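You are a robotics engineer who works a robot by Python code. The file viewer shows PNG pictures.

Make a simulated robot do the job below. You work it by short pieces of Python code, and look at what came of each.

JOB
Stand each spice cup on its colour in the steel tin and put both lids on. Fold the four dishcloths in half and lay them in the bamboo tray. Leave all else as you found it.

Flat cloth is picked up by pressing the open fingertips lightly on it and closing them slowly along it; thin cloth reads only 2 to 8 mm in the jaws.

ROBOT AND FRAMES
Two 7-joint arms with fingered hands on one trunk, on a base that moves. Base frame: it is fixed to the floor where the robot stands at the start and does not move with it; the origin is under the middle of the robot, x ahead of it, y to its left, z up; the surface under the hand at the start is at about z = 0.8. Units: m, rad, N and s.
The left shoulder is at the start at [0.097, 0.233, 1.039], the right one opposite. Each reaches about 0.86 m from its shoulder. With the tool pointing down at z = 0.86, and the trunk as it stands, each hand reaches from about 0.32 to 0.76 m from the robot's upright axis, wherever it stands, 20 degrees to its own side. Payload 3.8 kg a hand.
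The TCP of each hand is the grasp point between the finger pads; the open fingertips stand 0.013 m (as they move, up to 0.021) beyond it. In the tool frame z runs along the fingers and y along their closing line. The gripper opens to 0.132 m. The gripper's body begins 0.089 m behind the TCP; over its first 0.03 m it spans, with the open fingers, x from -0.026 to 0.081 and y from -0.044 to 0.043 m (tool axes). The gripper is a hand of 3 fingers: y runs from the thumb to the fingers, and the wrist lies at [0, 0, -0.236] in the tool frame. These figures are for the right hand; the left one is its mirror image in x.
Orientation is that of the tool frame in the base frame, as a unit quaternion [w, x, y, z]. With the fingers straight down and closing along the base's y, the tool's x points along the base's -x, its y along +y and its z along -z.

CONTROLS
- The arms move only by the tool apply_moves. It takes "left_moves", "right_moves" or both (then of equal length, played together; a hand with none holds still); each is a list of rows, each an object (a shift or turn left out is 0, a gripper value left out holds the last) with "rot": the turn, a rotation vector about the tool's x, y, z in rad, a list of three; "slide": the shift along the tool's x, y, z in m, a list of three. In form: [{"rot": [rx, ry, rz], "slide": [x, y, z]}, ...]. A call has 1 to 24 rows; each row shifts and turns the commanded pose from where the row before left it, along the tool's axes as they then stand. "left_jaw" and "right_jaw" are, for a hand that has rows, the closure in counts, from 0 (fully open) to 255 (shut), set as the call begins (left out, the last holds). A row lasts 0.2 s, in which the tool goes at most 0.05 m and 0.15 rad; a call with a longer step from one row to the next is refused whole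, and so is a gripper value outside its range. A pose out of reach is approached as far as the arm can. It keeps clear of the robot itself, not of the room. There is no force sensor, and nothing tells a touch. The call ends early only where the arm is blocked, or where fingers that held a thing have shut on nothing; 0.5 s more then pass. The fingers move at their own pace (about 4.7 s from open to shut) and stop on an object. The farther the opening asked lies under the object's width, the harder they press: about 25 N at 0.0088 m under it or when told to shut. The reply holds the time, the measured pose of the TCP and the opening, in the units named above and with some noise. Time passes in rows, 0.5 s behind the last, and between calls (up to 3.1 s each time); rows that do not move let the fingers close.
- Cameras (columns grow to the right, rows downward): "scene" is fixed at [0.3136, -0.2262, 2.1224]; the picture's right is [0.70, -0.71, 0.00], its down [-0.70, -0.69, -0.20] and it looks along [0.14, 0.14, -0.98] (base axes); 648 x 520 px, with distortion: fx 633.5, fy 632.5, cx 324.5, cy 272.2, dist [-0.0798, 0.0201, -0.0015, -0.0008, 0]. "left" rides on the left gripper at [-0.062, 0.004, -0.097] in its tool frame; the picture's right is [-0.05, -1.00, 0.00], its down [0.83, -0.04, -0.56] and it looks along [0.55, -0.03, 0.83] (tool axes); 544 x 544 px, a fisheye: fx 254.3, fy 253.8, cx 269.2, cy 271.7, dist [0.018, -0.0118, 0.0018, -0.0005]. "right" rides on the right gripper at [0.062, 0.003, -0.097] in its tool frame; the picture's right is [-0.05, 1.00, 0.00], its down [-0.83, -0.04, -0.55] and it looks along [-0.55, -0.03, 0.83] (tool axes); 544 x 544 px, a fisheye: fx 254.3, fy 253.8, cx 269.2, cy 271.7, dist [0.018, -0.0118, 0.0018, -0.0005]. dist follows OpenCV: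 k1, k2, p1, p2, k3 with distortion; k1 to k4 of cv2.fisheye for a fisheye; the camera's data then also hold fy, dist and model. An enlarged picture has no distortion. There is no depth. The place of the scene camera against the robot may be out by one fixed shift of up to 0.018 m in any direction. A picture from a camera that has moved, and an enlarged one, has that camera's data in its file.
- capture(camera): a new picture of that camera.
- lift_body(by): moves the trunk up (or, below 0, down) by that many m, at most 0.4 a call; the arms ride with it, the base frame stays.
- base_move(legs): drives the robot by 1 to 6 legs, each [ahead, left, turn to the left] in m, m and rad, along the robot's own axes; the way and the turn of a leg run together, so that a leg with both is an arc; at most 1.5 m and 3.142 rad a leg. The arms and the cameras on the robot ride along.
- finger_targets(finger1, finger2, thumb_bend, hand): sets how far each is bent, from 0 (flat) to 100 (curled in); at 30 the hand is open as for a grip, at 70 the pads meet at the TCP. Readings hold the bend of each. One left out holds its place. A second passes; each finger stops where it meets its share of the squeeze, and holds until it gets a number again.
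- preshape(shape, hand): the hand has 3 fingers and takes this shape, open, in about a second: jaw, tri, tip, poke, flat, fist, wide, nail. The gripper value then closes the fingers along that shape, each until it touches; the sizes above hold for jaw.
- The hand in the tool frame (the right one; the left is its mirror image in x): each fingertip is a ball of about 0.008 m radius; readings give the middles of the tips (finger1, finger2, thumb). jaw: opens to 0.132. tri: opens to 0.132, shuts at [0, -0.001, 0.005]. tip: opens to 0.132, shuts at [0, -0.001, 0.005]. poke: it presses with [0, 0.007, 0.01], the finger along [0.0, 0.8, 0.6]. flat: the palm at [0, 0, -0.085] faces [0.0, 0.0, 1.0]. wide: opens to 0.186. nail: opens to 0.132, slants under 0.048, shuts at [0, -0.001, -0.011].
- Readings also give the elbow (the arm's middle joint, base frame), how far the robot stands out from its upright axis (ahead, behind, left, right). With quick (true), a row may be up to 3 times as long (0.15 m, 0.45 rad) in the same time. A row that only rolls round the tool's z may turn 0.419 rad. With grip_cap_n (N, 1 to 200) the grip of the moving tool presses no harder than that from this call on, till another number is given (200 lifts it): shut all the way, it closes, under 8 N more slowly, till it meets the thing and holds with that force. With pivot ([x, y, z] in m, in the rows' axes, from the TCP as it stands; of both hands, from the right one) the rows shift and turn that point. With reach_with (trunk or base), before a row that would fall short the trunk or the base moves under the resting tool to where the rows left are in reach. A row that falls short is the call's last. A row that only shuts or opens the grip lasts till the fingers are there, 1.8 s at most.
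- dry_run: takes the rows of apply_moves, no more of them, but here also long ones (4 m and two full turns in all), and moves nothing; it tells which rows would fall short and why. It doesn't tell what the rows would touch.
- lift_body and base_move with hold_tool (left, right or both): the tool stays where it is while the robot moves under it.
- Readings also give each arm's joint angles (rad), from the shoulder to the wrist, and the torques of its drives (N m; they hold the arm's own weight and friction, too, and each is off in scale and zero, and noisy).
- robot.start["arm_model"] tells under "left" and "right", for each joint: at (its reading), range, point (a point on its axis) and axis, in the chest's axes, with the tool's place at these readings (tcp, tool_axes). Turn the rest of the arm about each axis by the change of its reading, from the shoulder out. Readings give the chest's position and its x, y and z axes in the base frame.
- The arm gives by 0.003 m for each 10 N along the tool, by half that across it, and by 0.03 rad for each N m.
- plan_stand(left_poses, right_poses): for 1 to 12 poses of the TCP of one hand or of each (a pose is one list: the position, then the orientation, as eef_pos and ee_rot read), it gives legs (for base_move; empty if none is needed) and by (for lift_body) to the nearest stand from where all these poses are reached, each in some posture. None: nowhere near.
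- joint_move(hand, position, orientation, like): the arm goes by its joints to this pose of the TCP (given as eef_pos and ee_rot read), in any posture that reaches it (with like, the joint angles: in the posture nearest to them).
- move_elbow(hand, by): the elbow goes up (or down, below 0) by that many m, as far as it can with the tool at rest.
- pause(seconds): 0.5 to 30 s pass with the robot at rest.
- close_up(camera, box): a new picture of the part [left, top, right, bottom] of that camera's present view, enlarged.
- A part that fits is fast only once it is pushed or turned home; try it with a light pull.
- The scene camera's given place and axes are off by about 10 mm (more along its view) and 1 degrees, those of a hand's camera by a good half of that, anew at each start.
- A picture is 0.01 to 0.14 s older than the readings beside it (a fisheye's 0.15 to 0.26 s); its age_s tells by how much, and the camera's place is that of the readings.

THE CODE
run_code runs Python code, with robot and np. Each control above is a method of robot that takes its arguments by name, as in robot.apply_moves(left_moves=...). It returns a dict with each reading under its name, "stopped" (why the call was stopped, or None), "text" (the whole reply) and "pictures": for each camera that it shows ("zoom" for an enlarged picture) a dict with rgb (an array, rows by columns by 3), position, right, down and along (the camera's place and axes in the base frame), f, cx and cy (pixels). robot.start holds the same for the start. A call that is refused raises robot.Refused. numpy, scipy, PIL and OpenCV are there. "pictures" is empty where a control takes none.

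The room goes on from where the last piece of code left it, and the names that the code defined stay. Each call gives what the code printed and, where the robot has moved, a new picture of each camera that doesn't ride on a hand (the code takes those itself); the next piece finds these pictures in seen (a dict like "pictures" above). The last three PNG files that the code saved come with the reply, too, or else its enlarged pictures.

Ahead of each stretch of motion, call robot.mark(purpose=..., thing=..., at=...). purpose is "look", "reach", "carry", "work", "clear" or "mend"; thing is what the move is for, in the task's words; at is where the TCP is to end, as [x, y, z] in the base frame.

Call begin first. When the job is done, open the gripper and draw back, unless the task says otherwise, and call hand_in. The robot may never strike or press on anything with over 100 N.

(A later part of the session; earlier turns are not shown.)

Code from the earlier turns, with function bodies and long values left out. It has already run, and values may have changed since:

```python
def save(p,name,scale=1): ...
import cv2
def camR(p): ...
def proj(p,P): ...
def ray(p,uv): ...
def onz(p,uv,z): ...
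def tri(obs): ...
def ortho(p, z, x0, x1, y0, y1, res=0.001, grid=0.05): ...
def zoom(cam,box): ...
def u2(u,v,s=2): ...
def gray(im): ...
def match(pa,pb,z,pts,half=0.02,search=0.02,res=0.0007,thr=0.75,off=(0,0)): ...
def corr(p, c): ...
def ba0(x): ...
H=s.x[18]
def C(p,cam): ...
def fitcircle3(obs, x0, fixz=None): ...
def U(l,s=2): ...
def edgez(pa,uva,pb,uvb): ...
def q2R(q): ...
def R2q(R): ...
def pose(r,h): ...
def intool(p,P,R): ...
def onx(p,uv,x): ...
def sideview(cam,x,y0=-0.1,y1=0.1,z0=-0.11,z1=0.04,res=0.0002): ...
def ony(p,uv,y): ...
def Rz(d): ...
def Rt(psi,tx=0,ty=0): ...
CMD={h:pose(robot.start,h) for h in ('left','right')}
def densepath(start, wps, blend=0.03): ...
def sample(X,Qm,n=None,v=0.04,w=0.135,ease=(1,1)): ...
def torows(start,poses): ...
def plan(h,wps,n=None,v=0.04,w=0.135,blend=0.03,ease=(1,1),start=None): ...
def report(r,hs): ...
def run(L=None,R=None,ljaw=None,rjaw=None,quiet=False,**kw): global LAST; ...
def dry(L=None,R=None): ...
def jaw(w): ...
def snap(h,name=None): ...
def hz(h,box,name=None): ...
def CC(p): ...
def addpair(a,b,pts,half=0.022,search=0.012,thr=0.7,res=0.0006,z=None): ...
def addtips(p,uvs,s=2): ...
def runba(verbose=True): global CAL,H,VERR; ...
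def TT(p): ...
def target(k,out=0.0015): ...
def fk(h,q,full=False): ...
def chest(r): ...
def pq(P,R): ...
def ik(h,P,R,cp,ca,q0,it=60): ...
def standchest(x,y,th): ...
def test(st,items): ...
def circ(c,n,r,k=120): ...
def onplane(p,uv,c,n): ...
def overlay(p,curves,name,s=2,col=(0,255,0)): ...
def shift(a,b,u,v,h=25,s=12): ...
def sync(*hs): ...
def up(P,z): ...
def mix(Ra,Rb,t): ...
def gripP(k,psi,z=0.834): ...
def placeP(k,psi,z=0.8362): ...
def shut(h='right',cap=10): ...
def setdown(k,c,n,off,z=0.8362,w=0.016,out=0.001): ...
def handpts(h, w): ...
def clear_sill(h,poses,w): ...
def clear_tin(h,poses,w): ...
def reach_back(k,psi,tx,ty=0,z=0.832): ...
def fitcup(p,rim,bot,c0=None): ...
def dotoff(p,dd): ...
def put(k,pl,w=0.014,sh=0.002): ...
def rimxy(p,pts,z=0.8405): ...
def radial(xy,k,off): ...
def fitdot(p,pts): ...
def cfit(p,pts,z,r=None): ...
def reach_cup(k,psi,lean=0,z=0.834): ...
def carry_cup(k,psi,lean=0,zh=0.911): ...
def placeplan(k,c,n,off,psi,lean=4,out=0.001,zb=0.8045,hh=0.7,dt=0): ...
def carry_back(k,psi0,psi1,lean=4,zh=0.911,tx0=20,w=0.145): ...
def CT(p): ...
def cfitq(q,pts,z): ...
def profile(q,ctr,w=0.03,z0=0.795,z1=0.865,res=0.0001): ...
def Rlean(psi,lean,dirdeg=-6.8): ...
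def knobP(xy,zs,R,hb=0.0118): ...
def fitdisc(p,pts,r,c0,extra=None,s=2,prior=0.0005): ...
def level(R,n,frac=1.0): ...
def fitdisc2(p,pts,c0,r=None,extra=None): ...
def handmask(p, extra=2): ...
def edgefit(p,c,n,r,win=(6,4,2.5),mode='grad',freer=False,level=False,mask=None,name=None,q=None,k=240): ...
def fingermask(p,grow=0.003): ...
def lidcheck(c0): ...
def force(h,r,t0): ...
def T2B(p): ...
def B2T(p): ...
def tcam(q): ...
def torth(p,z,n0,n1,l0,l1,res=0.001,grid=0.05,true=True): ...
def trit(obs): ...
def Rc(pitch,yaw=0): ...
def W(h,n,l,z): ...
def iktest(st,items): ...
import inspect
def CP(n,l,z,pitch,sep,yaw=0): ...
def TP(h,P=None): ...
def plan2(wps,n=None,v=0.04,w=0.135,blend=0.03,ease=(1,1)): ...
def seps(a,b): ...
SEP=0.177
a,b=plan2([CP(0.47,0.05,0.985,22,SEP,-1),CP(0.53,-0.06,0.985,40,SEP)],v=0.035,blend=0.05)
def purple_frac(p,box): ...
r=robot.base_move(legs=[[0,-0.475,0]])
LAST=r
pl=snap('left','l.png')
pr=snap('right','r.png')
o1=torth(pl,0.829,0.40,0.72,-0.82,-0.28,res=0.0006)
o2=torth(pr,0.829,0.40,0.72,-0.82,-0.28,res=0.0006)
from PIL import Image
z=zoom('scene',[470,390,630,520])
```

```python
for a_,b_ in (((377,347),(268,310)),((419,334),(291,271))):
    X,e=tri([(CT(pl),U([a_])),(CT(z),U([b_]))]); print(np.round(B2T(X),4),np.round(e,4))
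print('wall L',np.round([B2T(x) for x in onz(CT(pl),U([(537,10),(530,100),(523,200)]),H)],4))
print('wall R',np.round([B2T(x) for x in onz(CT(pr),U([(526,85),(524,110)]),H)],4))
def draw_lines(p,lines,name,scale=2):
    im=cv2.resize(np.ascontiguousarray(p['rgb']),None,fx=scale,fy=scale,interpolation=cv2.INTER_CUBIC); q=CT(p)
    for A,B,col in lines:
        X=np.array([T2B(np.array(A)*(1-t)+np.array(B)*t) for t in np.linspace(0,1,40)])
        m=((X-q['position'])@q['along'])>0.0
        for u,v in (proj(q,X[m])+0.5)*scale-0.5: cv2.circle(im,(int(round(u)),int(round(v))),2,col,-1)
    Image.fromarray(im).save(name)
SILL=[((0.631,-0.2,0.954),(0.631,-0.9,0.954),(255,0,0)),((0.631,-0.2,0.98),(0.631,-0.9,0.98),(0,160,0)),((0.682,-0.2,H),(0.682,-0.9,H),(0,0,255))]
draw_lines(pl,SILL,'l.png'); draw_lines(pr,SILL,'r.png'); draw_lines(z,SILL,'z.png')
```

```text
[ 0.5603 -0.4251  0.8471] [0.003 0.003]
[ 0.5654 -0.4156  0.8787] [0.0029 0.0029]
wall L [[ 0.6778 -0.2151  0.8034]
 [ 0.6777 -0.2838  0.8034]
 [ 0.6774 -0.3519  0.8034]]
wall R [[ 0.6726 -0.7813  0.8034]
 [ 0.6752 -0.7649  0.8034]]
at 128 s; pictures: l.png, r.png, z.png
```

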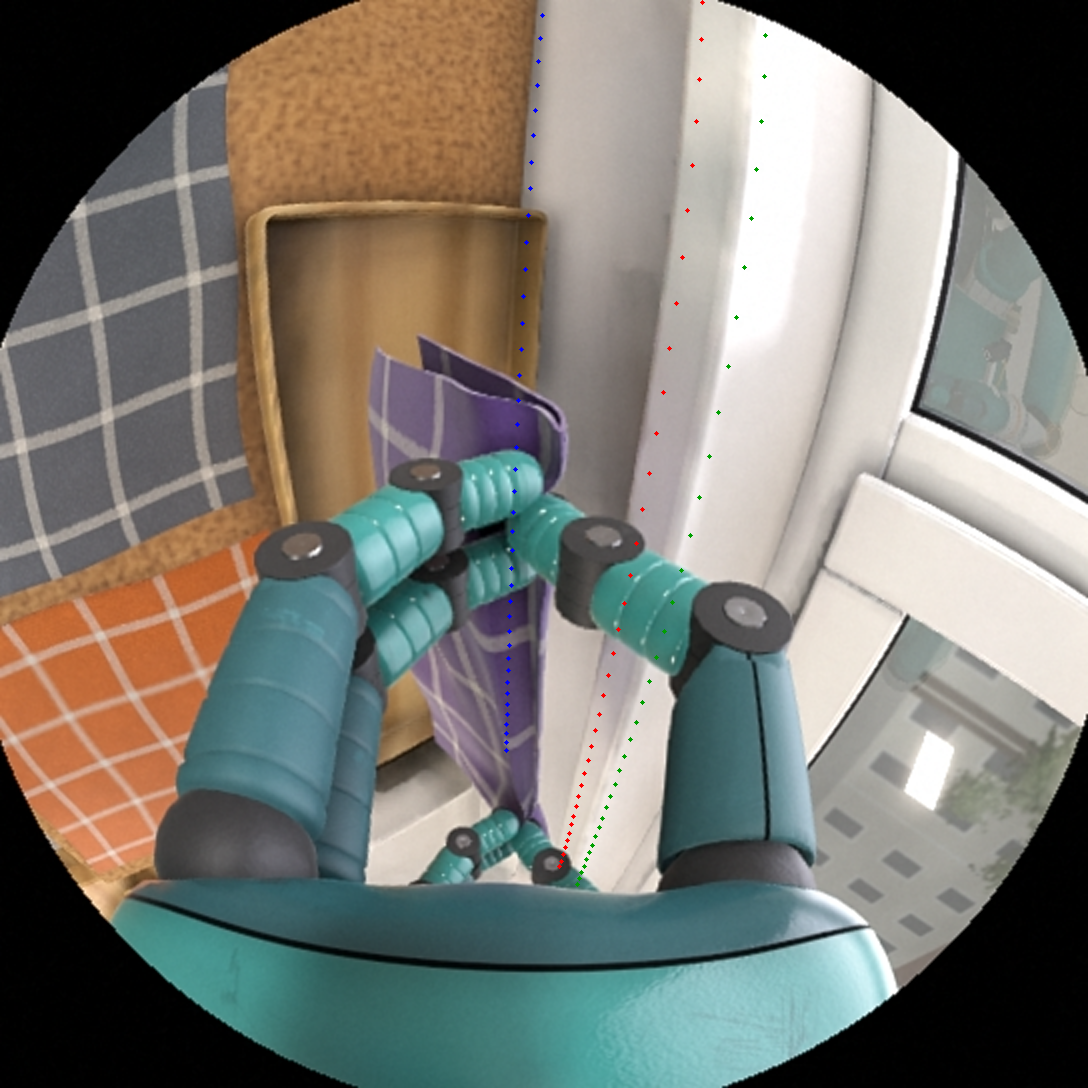

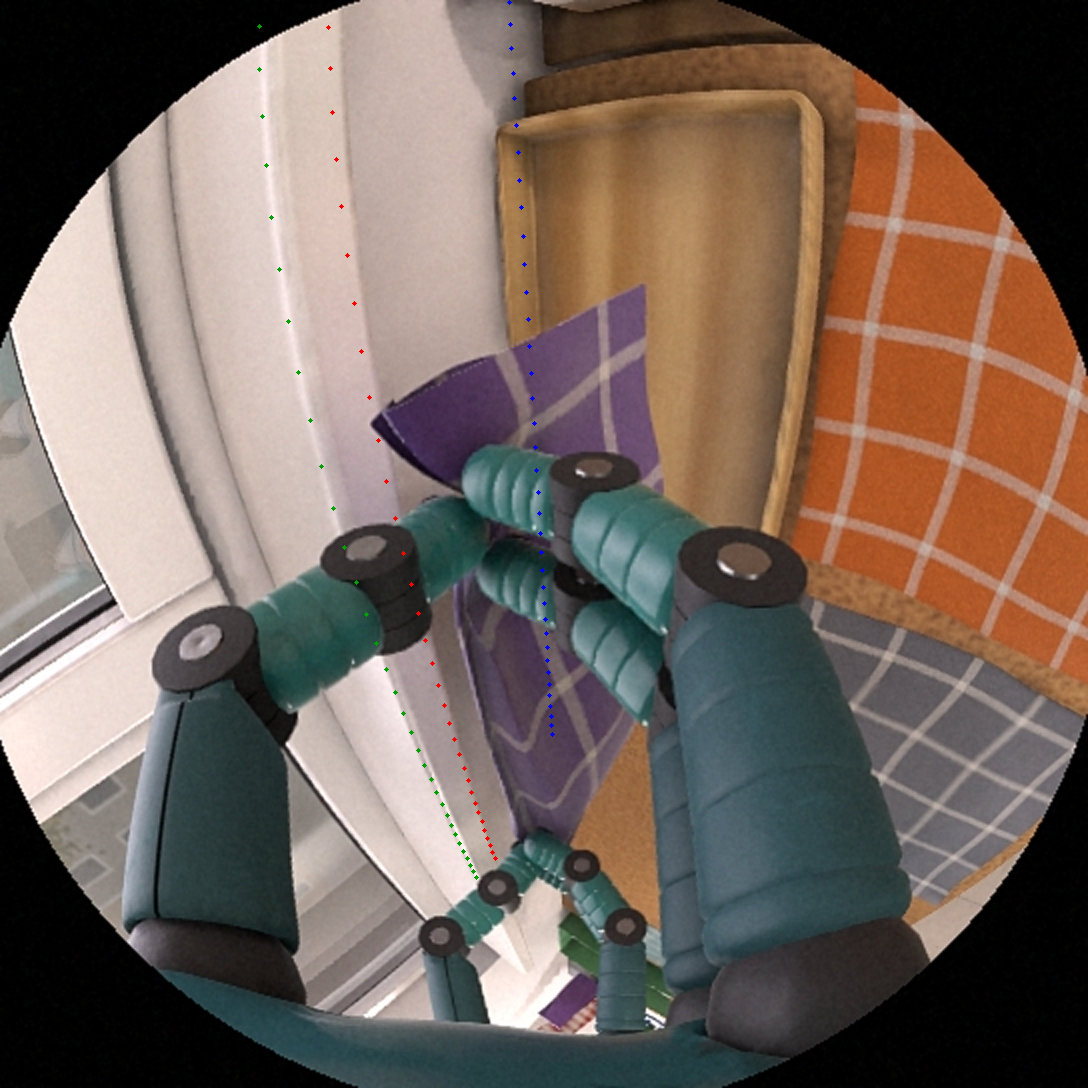

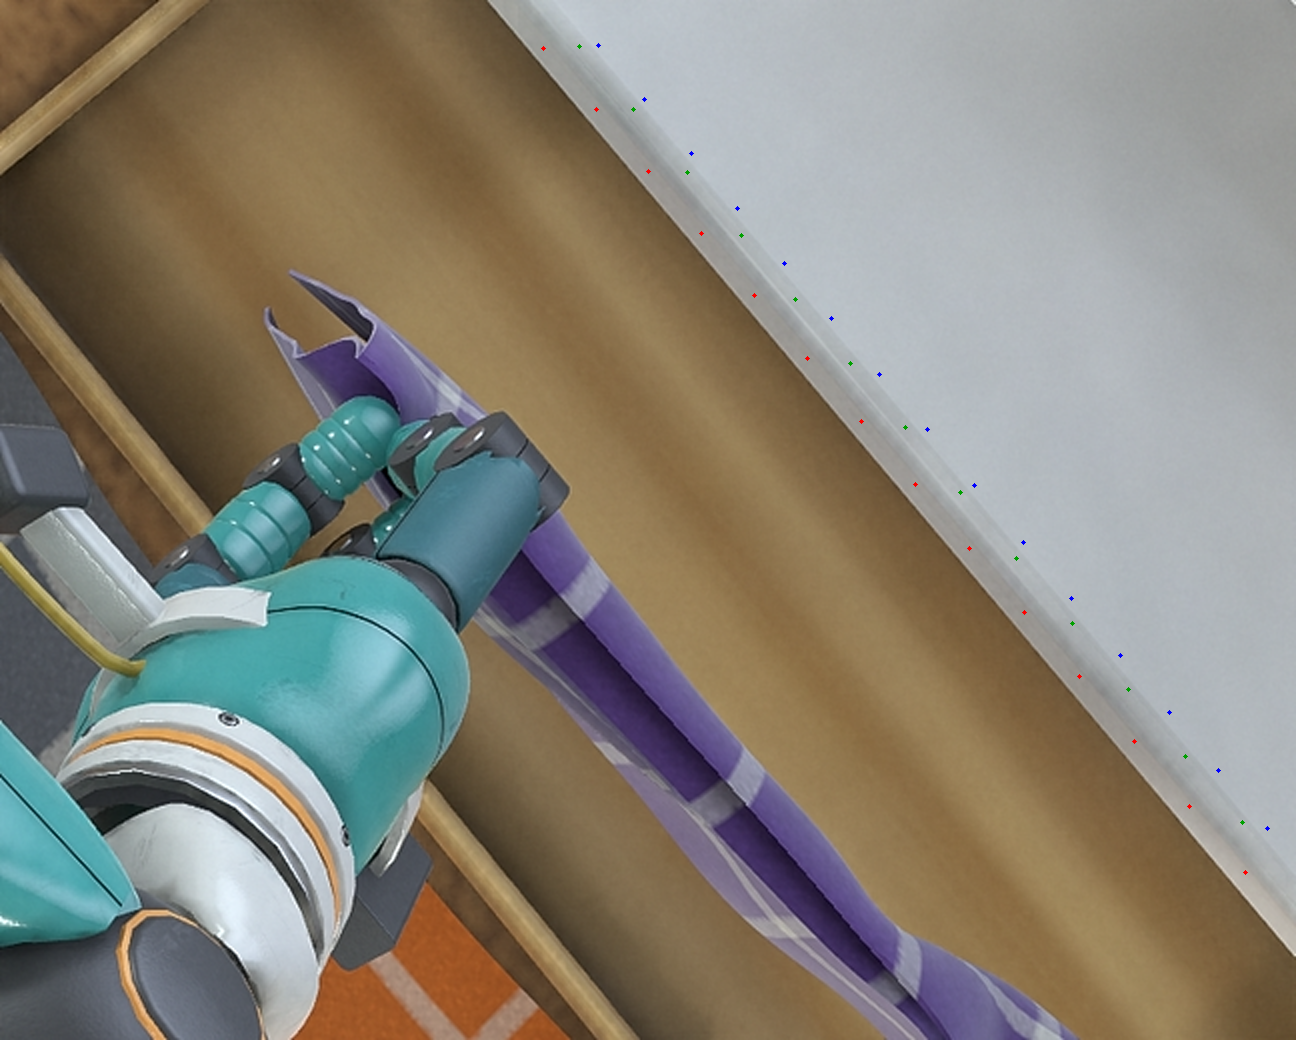

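```python
zl=hz('left',[170,150,300,280],'a.png'); zr=hz('right',[175,130,335,290],'b.png'); zr2=hz('right',[215,290,345,430],'c.png')
```

```text
at 128 s; pictures: a.png, b.png, c.png
```

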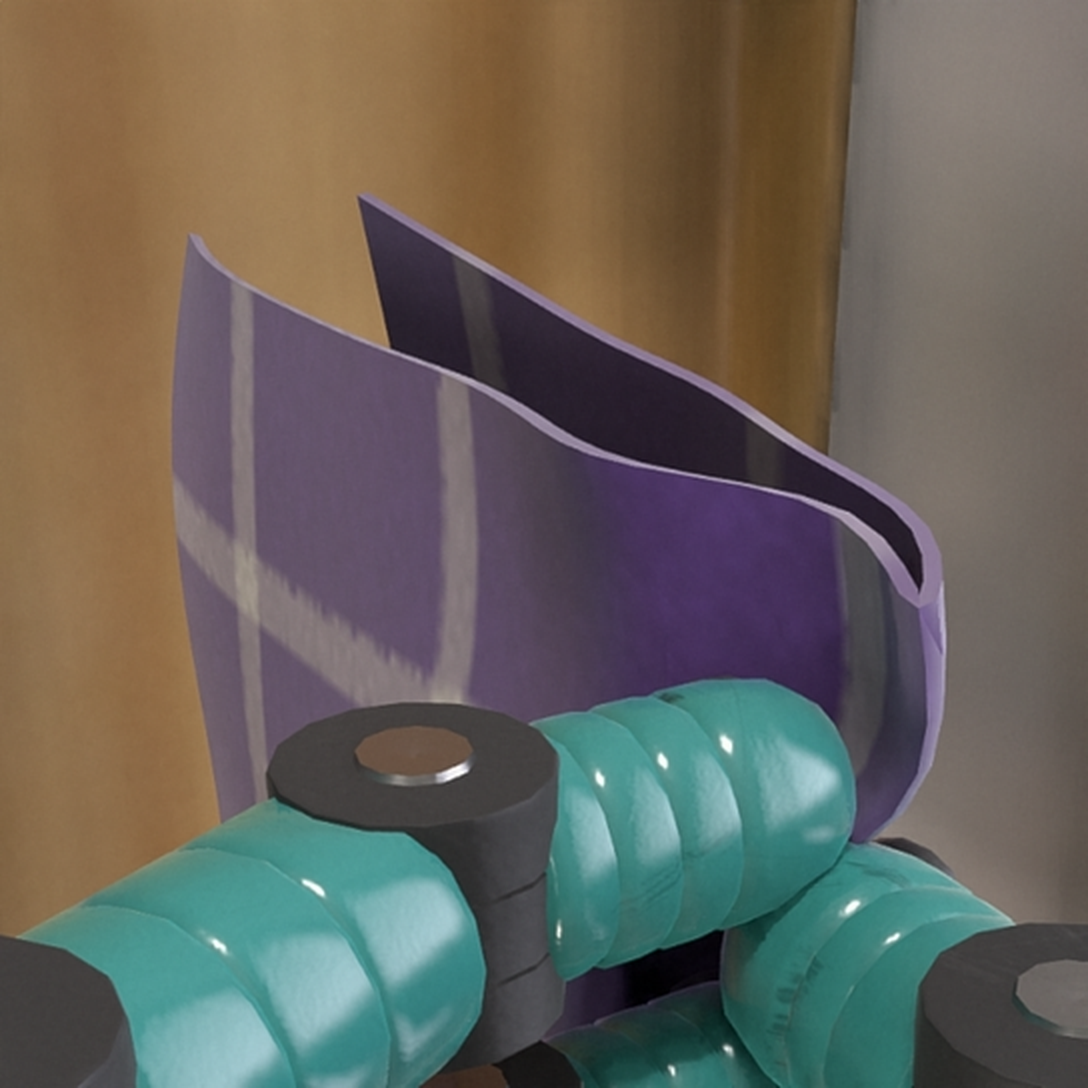

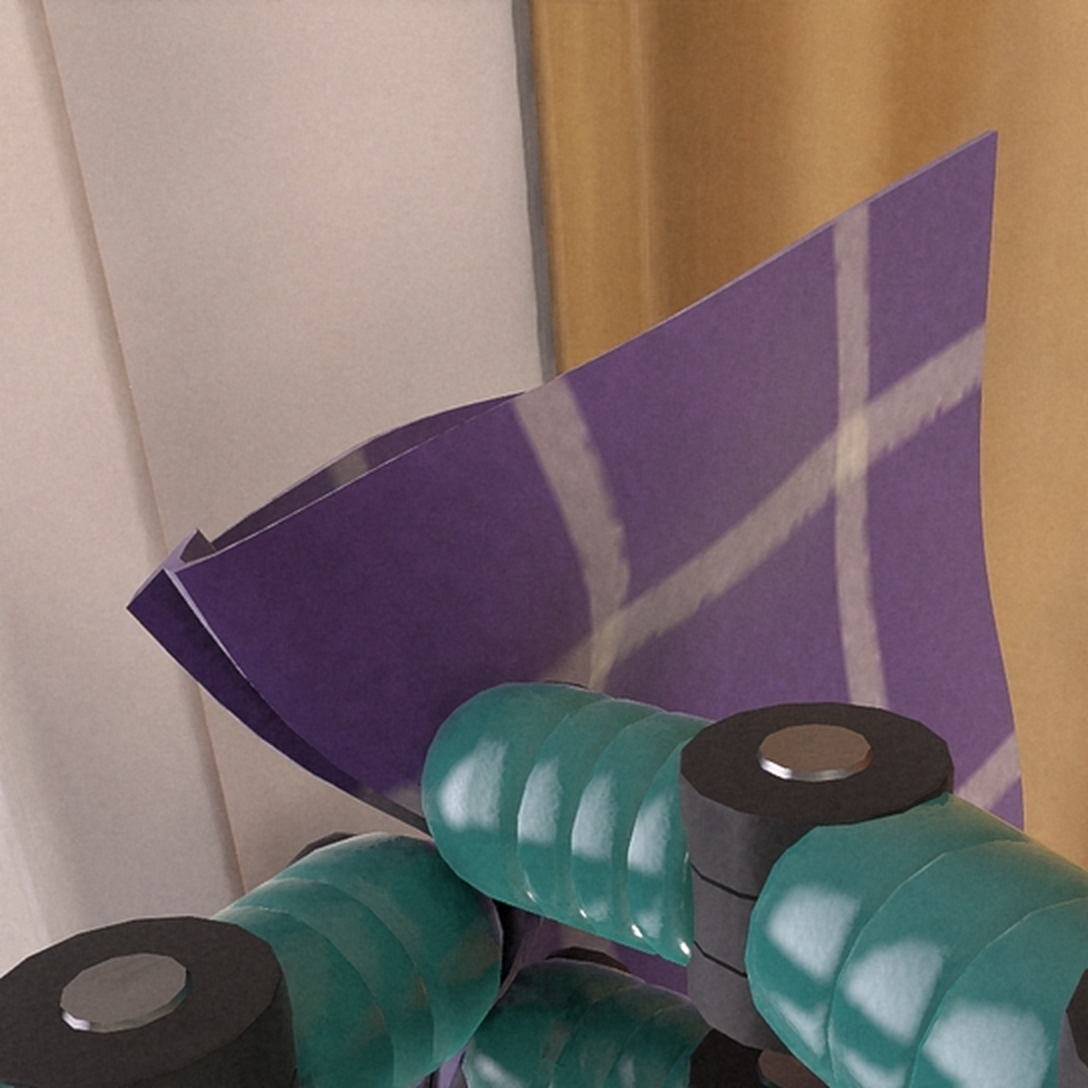

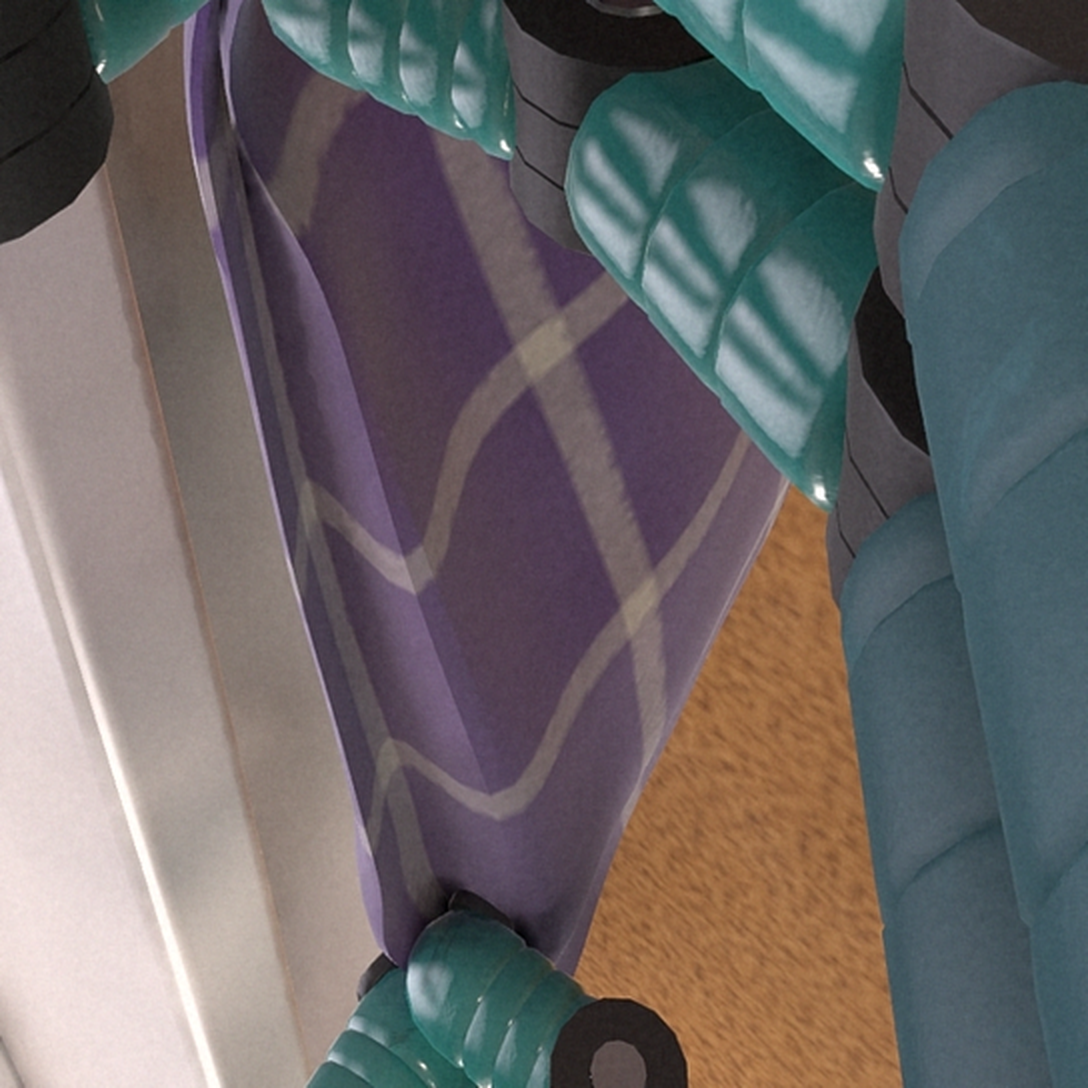

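```python
LC=-0.54
wp=[CP(0.512,LC,0.952,38,SEP),CP(0.545,LC,0.915,37,SEP),CP(0.592,LC,0.882,36,SEP),CP(0.622,LC,0.845,36,SEP)]
a,b=plan2(wp,v=0.018,blend=0.03)
print(len(a),np.round([TP('right',p[0]) for p in b],3)); print(clear_sill('left',a,0.0),clear_sill('right',b,0.0),clear_sill('right',b[-1:],0.02))
r=dry(L=a,R=b)
```

```text
13 [[ 0.529 -0.625  0.978]
 [ 0.521 -0.626  0.966]
 [ 0.518 -0.628  0.951]
 [ 0.526 -0.629  0.936]
 [ 0.537 -0.628  0.924]
 [ 0.549 -0.629  0.913]
 [ 0.562 -0.629  0.903]
 [ 0.575 -0.628  0.894]
 [ 0.588 -0.629  0.883]
 [ 0.6   -0.629  0.872]
 [ 0.611 -0.629  0.859]
 [ 0.618 -0.628  0.849]
 [ 0.622 -0.629  0.845]]
[84 90 92 83 71 58 45 31 19 14 17 21 22] [87 93 95 86 73 61 47 34 21 13 16 19 20] [19]
every row is in reach
left fingertips at the last pose, as now bent (base frame): [[0.569, -0.51, 0.839], [0.566, -0.534, 0.838], [0.572, -0.522, 0.845]]
right fingertips at the last pose, as now bent (base frame): [[0.542, -0.709, 0.844], [0.546, -0.685, 0.843], [0.554, -0.698, 0.852]]
at 128 s; pictures: scene
```

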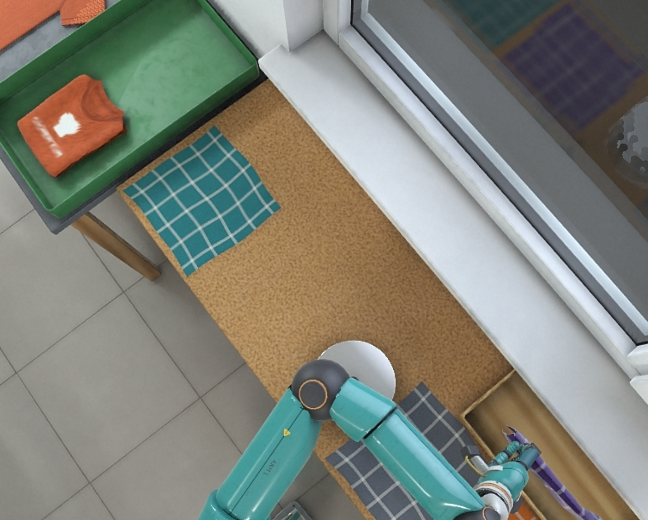

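```python
robot.mark(purpose='carry',thing='purple dishcloth',at=list(map(float,W('right',0.622,LC-SEP/2,0.845))))
wp=[CP(0.512,LC,0.952,38,SEP),CP(0.541,LC,0.915,37,SEP),CP(0.56,LC,0.897,37,SEP)]
a,b=plan2(wp,v=0.018,blend=0.03)
r=run(L=a,R=b)
pl=snap('left','l.png'); pr=snap('right','r.png'); z=zoom('scene',[470,390,630,520]); z['hand']='scene'; save(z,'z.png',1.5)
```

```text
8 rows
left pos [ 0.5043 -0.5147  0.8945] err [-0.0003 -0.0001  0.0005] rerr [ 0.     0.001 -0.002] w 0.0006 q [2.159, 0.838, -1.361, 1.801, -2.054, 1.459, 1.477]
right pos [ 0.4807 -0.6884  0.8985] err [0.0001 0.0015 0.0003] rerr [0.    0.004 0.007] w 0.0046 q [2.171, 1.213, -1.45, 2.0, 1.15, -1.304, -1.77]
t 129.8 stopped None chest [-0.0605, -0.4772, 1.0302]
at 130 s; pictures: scene, l.png, r.png, z.png
```

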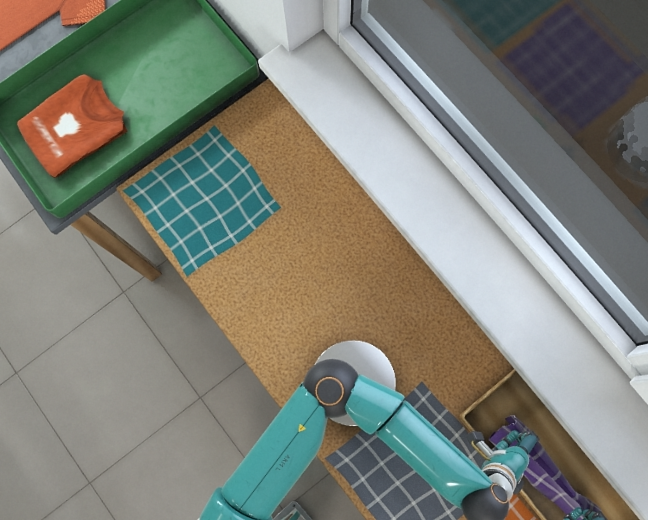

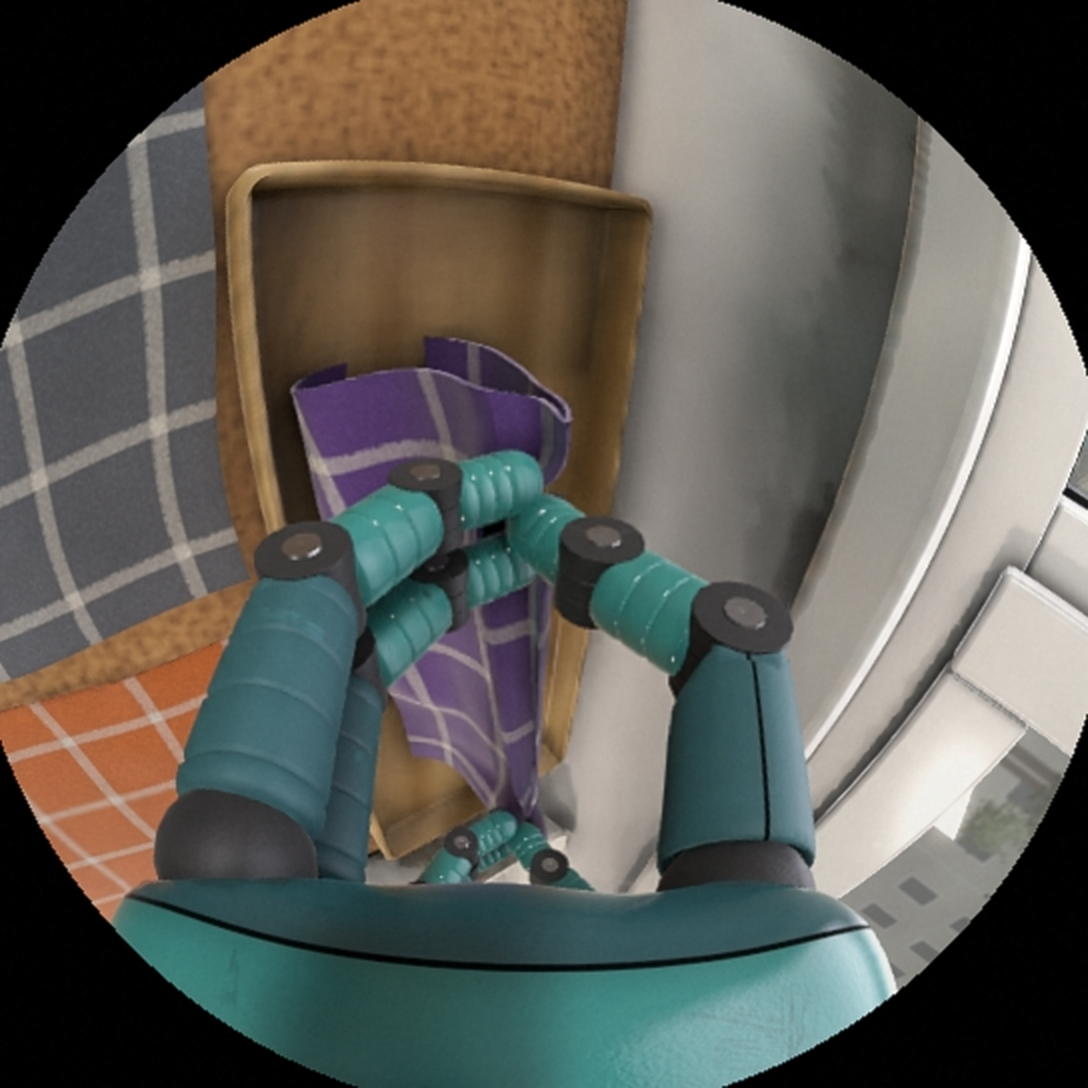

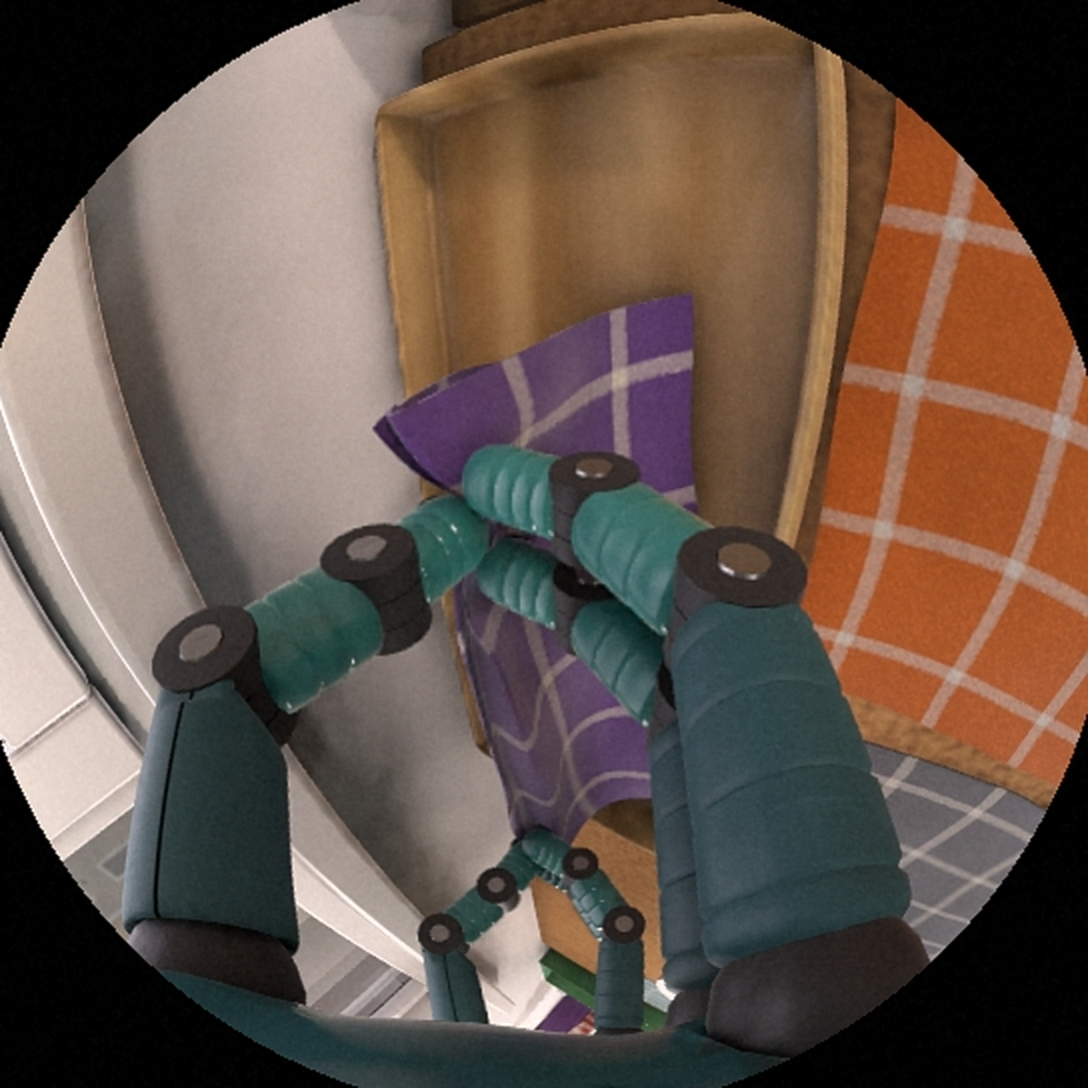

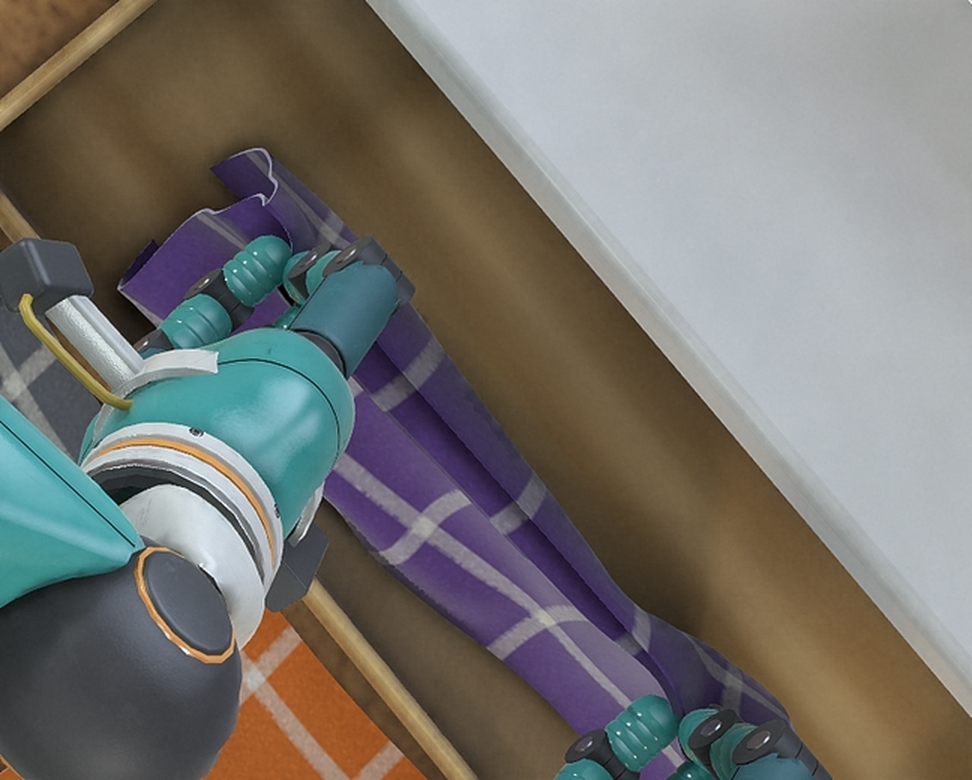

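```python
zl=hz('left',[135,150,295,290],'a.png')
print('L corners',np.round([B2T(x) for x in onz(CT(pl),U([(345,364),(426,338)]),0.811)],4))
print('R corner',np.round([B2T(x) for x in onz(CT(pr),U([(692,296)]),0.811)],4))
print('scene',np.round([B2T(x) for x in onz(CT(z),U([(153,240),(211,169)],1.5),0.811)],4))
for a_,b_ in (((345,364),(153,240)),((426,338),(211,169)),((290,389),(118,289))):
    X,e=tri([(CT(pl),U([a_])),(CT(z),U([b_],1.5))]); print(np.round(B2T(X),4),np.round(e,4))
zl2=hz('left',[180,300,300,430],'b.png')
```

```text
L corners [[ 0.5487 -0.4246  0.811 ]
 [ 0.5799 -0.4195  0.811 ]]
R corner [[ 0.554  -0.6676  0.811 ]]
scene [[ 0.5518 -0.4205  0.811 ]
 [ 0.5837 -0.415   0.811 ]]
[ 0.5542 -0.4261  0.7941] [0.0026 0.0026]
[ 0.5865 -0.42    0.797 ] [0.0025 0.0025]
[ 0.5271 -0.4235  0.8282] [0.0021 0.0021]
at 130 s; pictures: a.png, b.png
```

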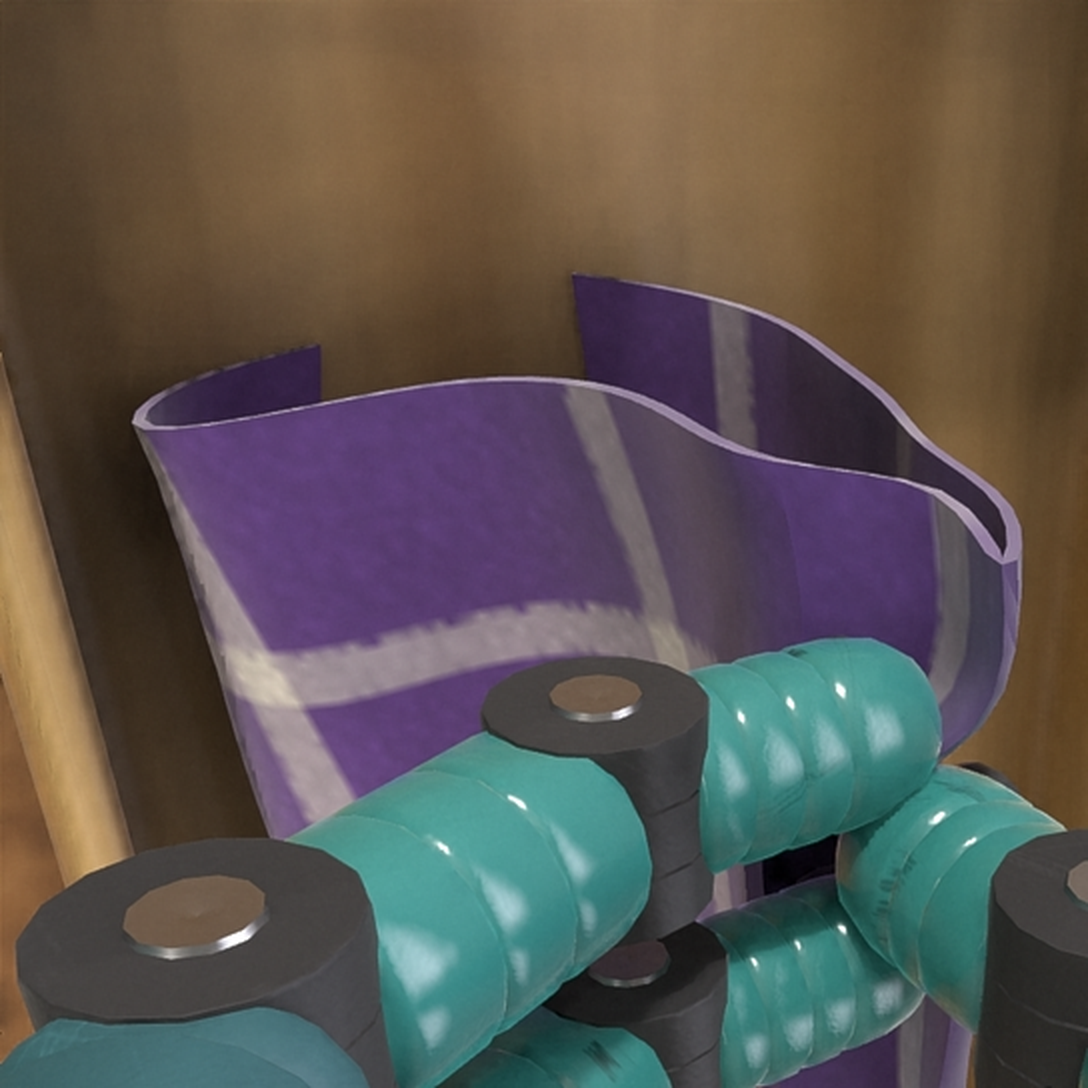

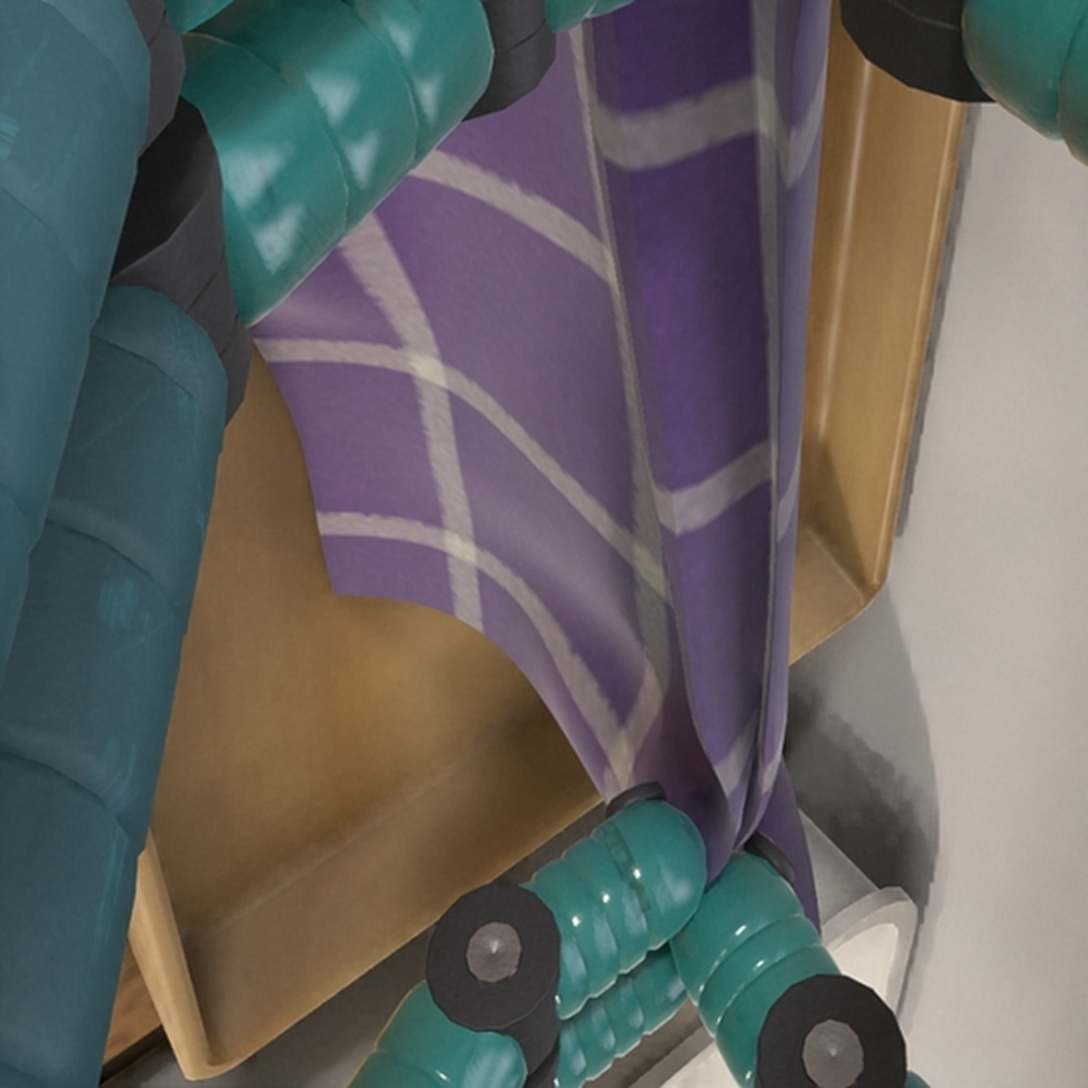

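```python
robot.mark(purpose='mend',thing='purple dishcloth',at=list(map(float,W('right',0.625,LC-SEP/2,0.846))))
wp=[CP(0.525,LC,0.962,36,SEP),CP(0.452,LC,0.968,33,SEP),CP(0.450,LC,0.934,33,SEP),CP(0.48,LC,0.917,34,SEP),CP(0.55,LC,0.893,36,SEP),CP(0.59,LC,0.868,37,SEP),CP(0.625,LC,0.846,37,SEP)]
a,b=plan2(wp,v=0.021,blend=0.025)
print(len(a),np.round([TP('right',p[0]) for p in b],3)); print(clear_sill('left',a,0.0),clear_sill('right',b,0.0))
r=dry(L=a,R=b)
if 'every row' in r['text'] and min(clear_sill('left',a,0.0).min(),clear_sill('right',b,0.0).min())>=14:
    r=run(L=a,R=b)
    pl=snap('left','l.png'); pr=snap('right','r.png'); z=zoom('scene',[470,390,630,520]); z['hand']='scene'; save(z,'z.png',1.5)
```

```text
19 [[ 0.556 -0.629  0.905]
 [ 0.547 -0.629  0.921]
 [ 0.537 -0.629  0.939]
 [ 0.524 -0.628  0.955]
 [ 0.505 -0.628  0.963]
 [ 0.484 -0.629  0.965]
 [ 0.463 -0.628  0.966]
 [ 0.451 -0.629  0.952]
 [ 0.457 -0.629  0.932]
 [ 0.474 -0.629  0.921]
 [ 0.493 -0.629  0.913]
 [ 0.513 -0.629  0.906]
 [ 0.533 -0.629  0.899]
 [ 0.552 -0.629  0.891]
 [ 0.57  -0.629  0.88 ]
 [ 0.588 -0.629  0.869]
 [ 0.606 -0.629  0.858]
 [ 0.619 -0.629  0.85 ]
 [ 0.625 -0.629  0.846]]
[ 51  59  70  84 104 124 144 154 146 130 111  92  73  54  37  25  22  21  21] [ 54  62  73  88 107 127 148 157 150 132 114  95  76  57  39  26  20  19  19]
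every row is in reach
left fingertips at the last pose, as now bent (base frame): [[0.571, -0.51, 0.84], [0.569, -0.534, 0.839], [0.575, -0.523, 0.847]]
right fingertips at the last pose, as now bent (base frame): [[0.546, -0.709, 0.845], [0.549, -0.685, 0.844], [0.557, -0.698, 0.853]]
19 rows
left pos [ 0.5678 -0.523   0.8433] err [-0.0013 -0.0007  0.0003] rerr [-0.004 -0.    -0.002] w 0.0006 q [2.08, 0.749, -1.414, 1.539, -2.126, 1.295, 1.356]
right pos [ 0.5455 -0.6961  0.8467] err [ 0.0003  0.0015 -0.0005] rerr [0.001 0.004 0.005] w 0.0046 q [2.094, 1.093, -1.517, 1.738, 1.086, -1.148, -1.861]
t 134.5 stopped None chest [-0.0607, -0.4771, 1.0303]
at 134 s; pictures: scene, l.png, r.png, z.png
```

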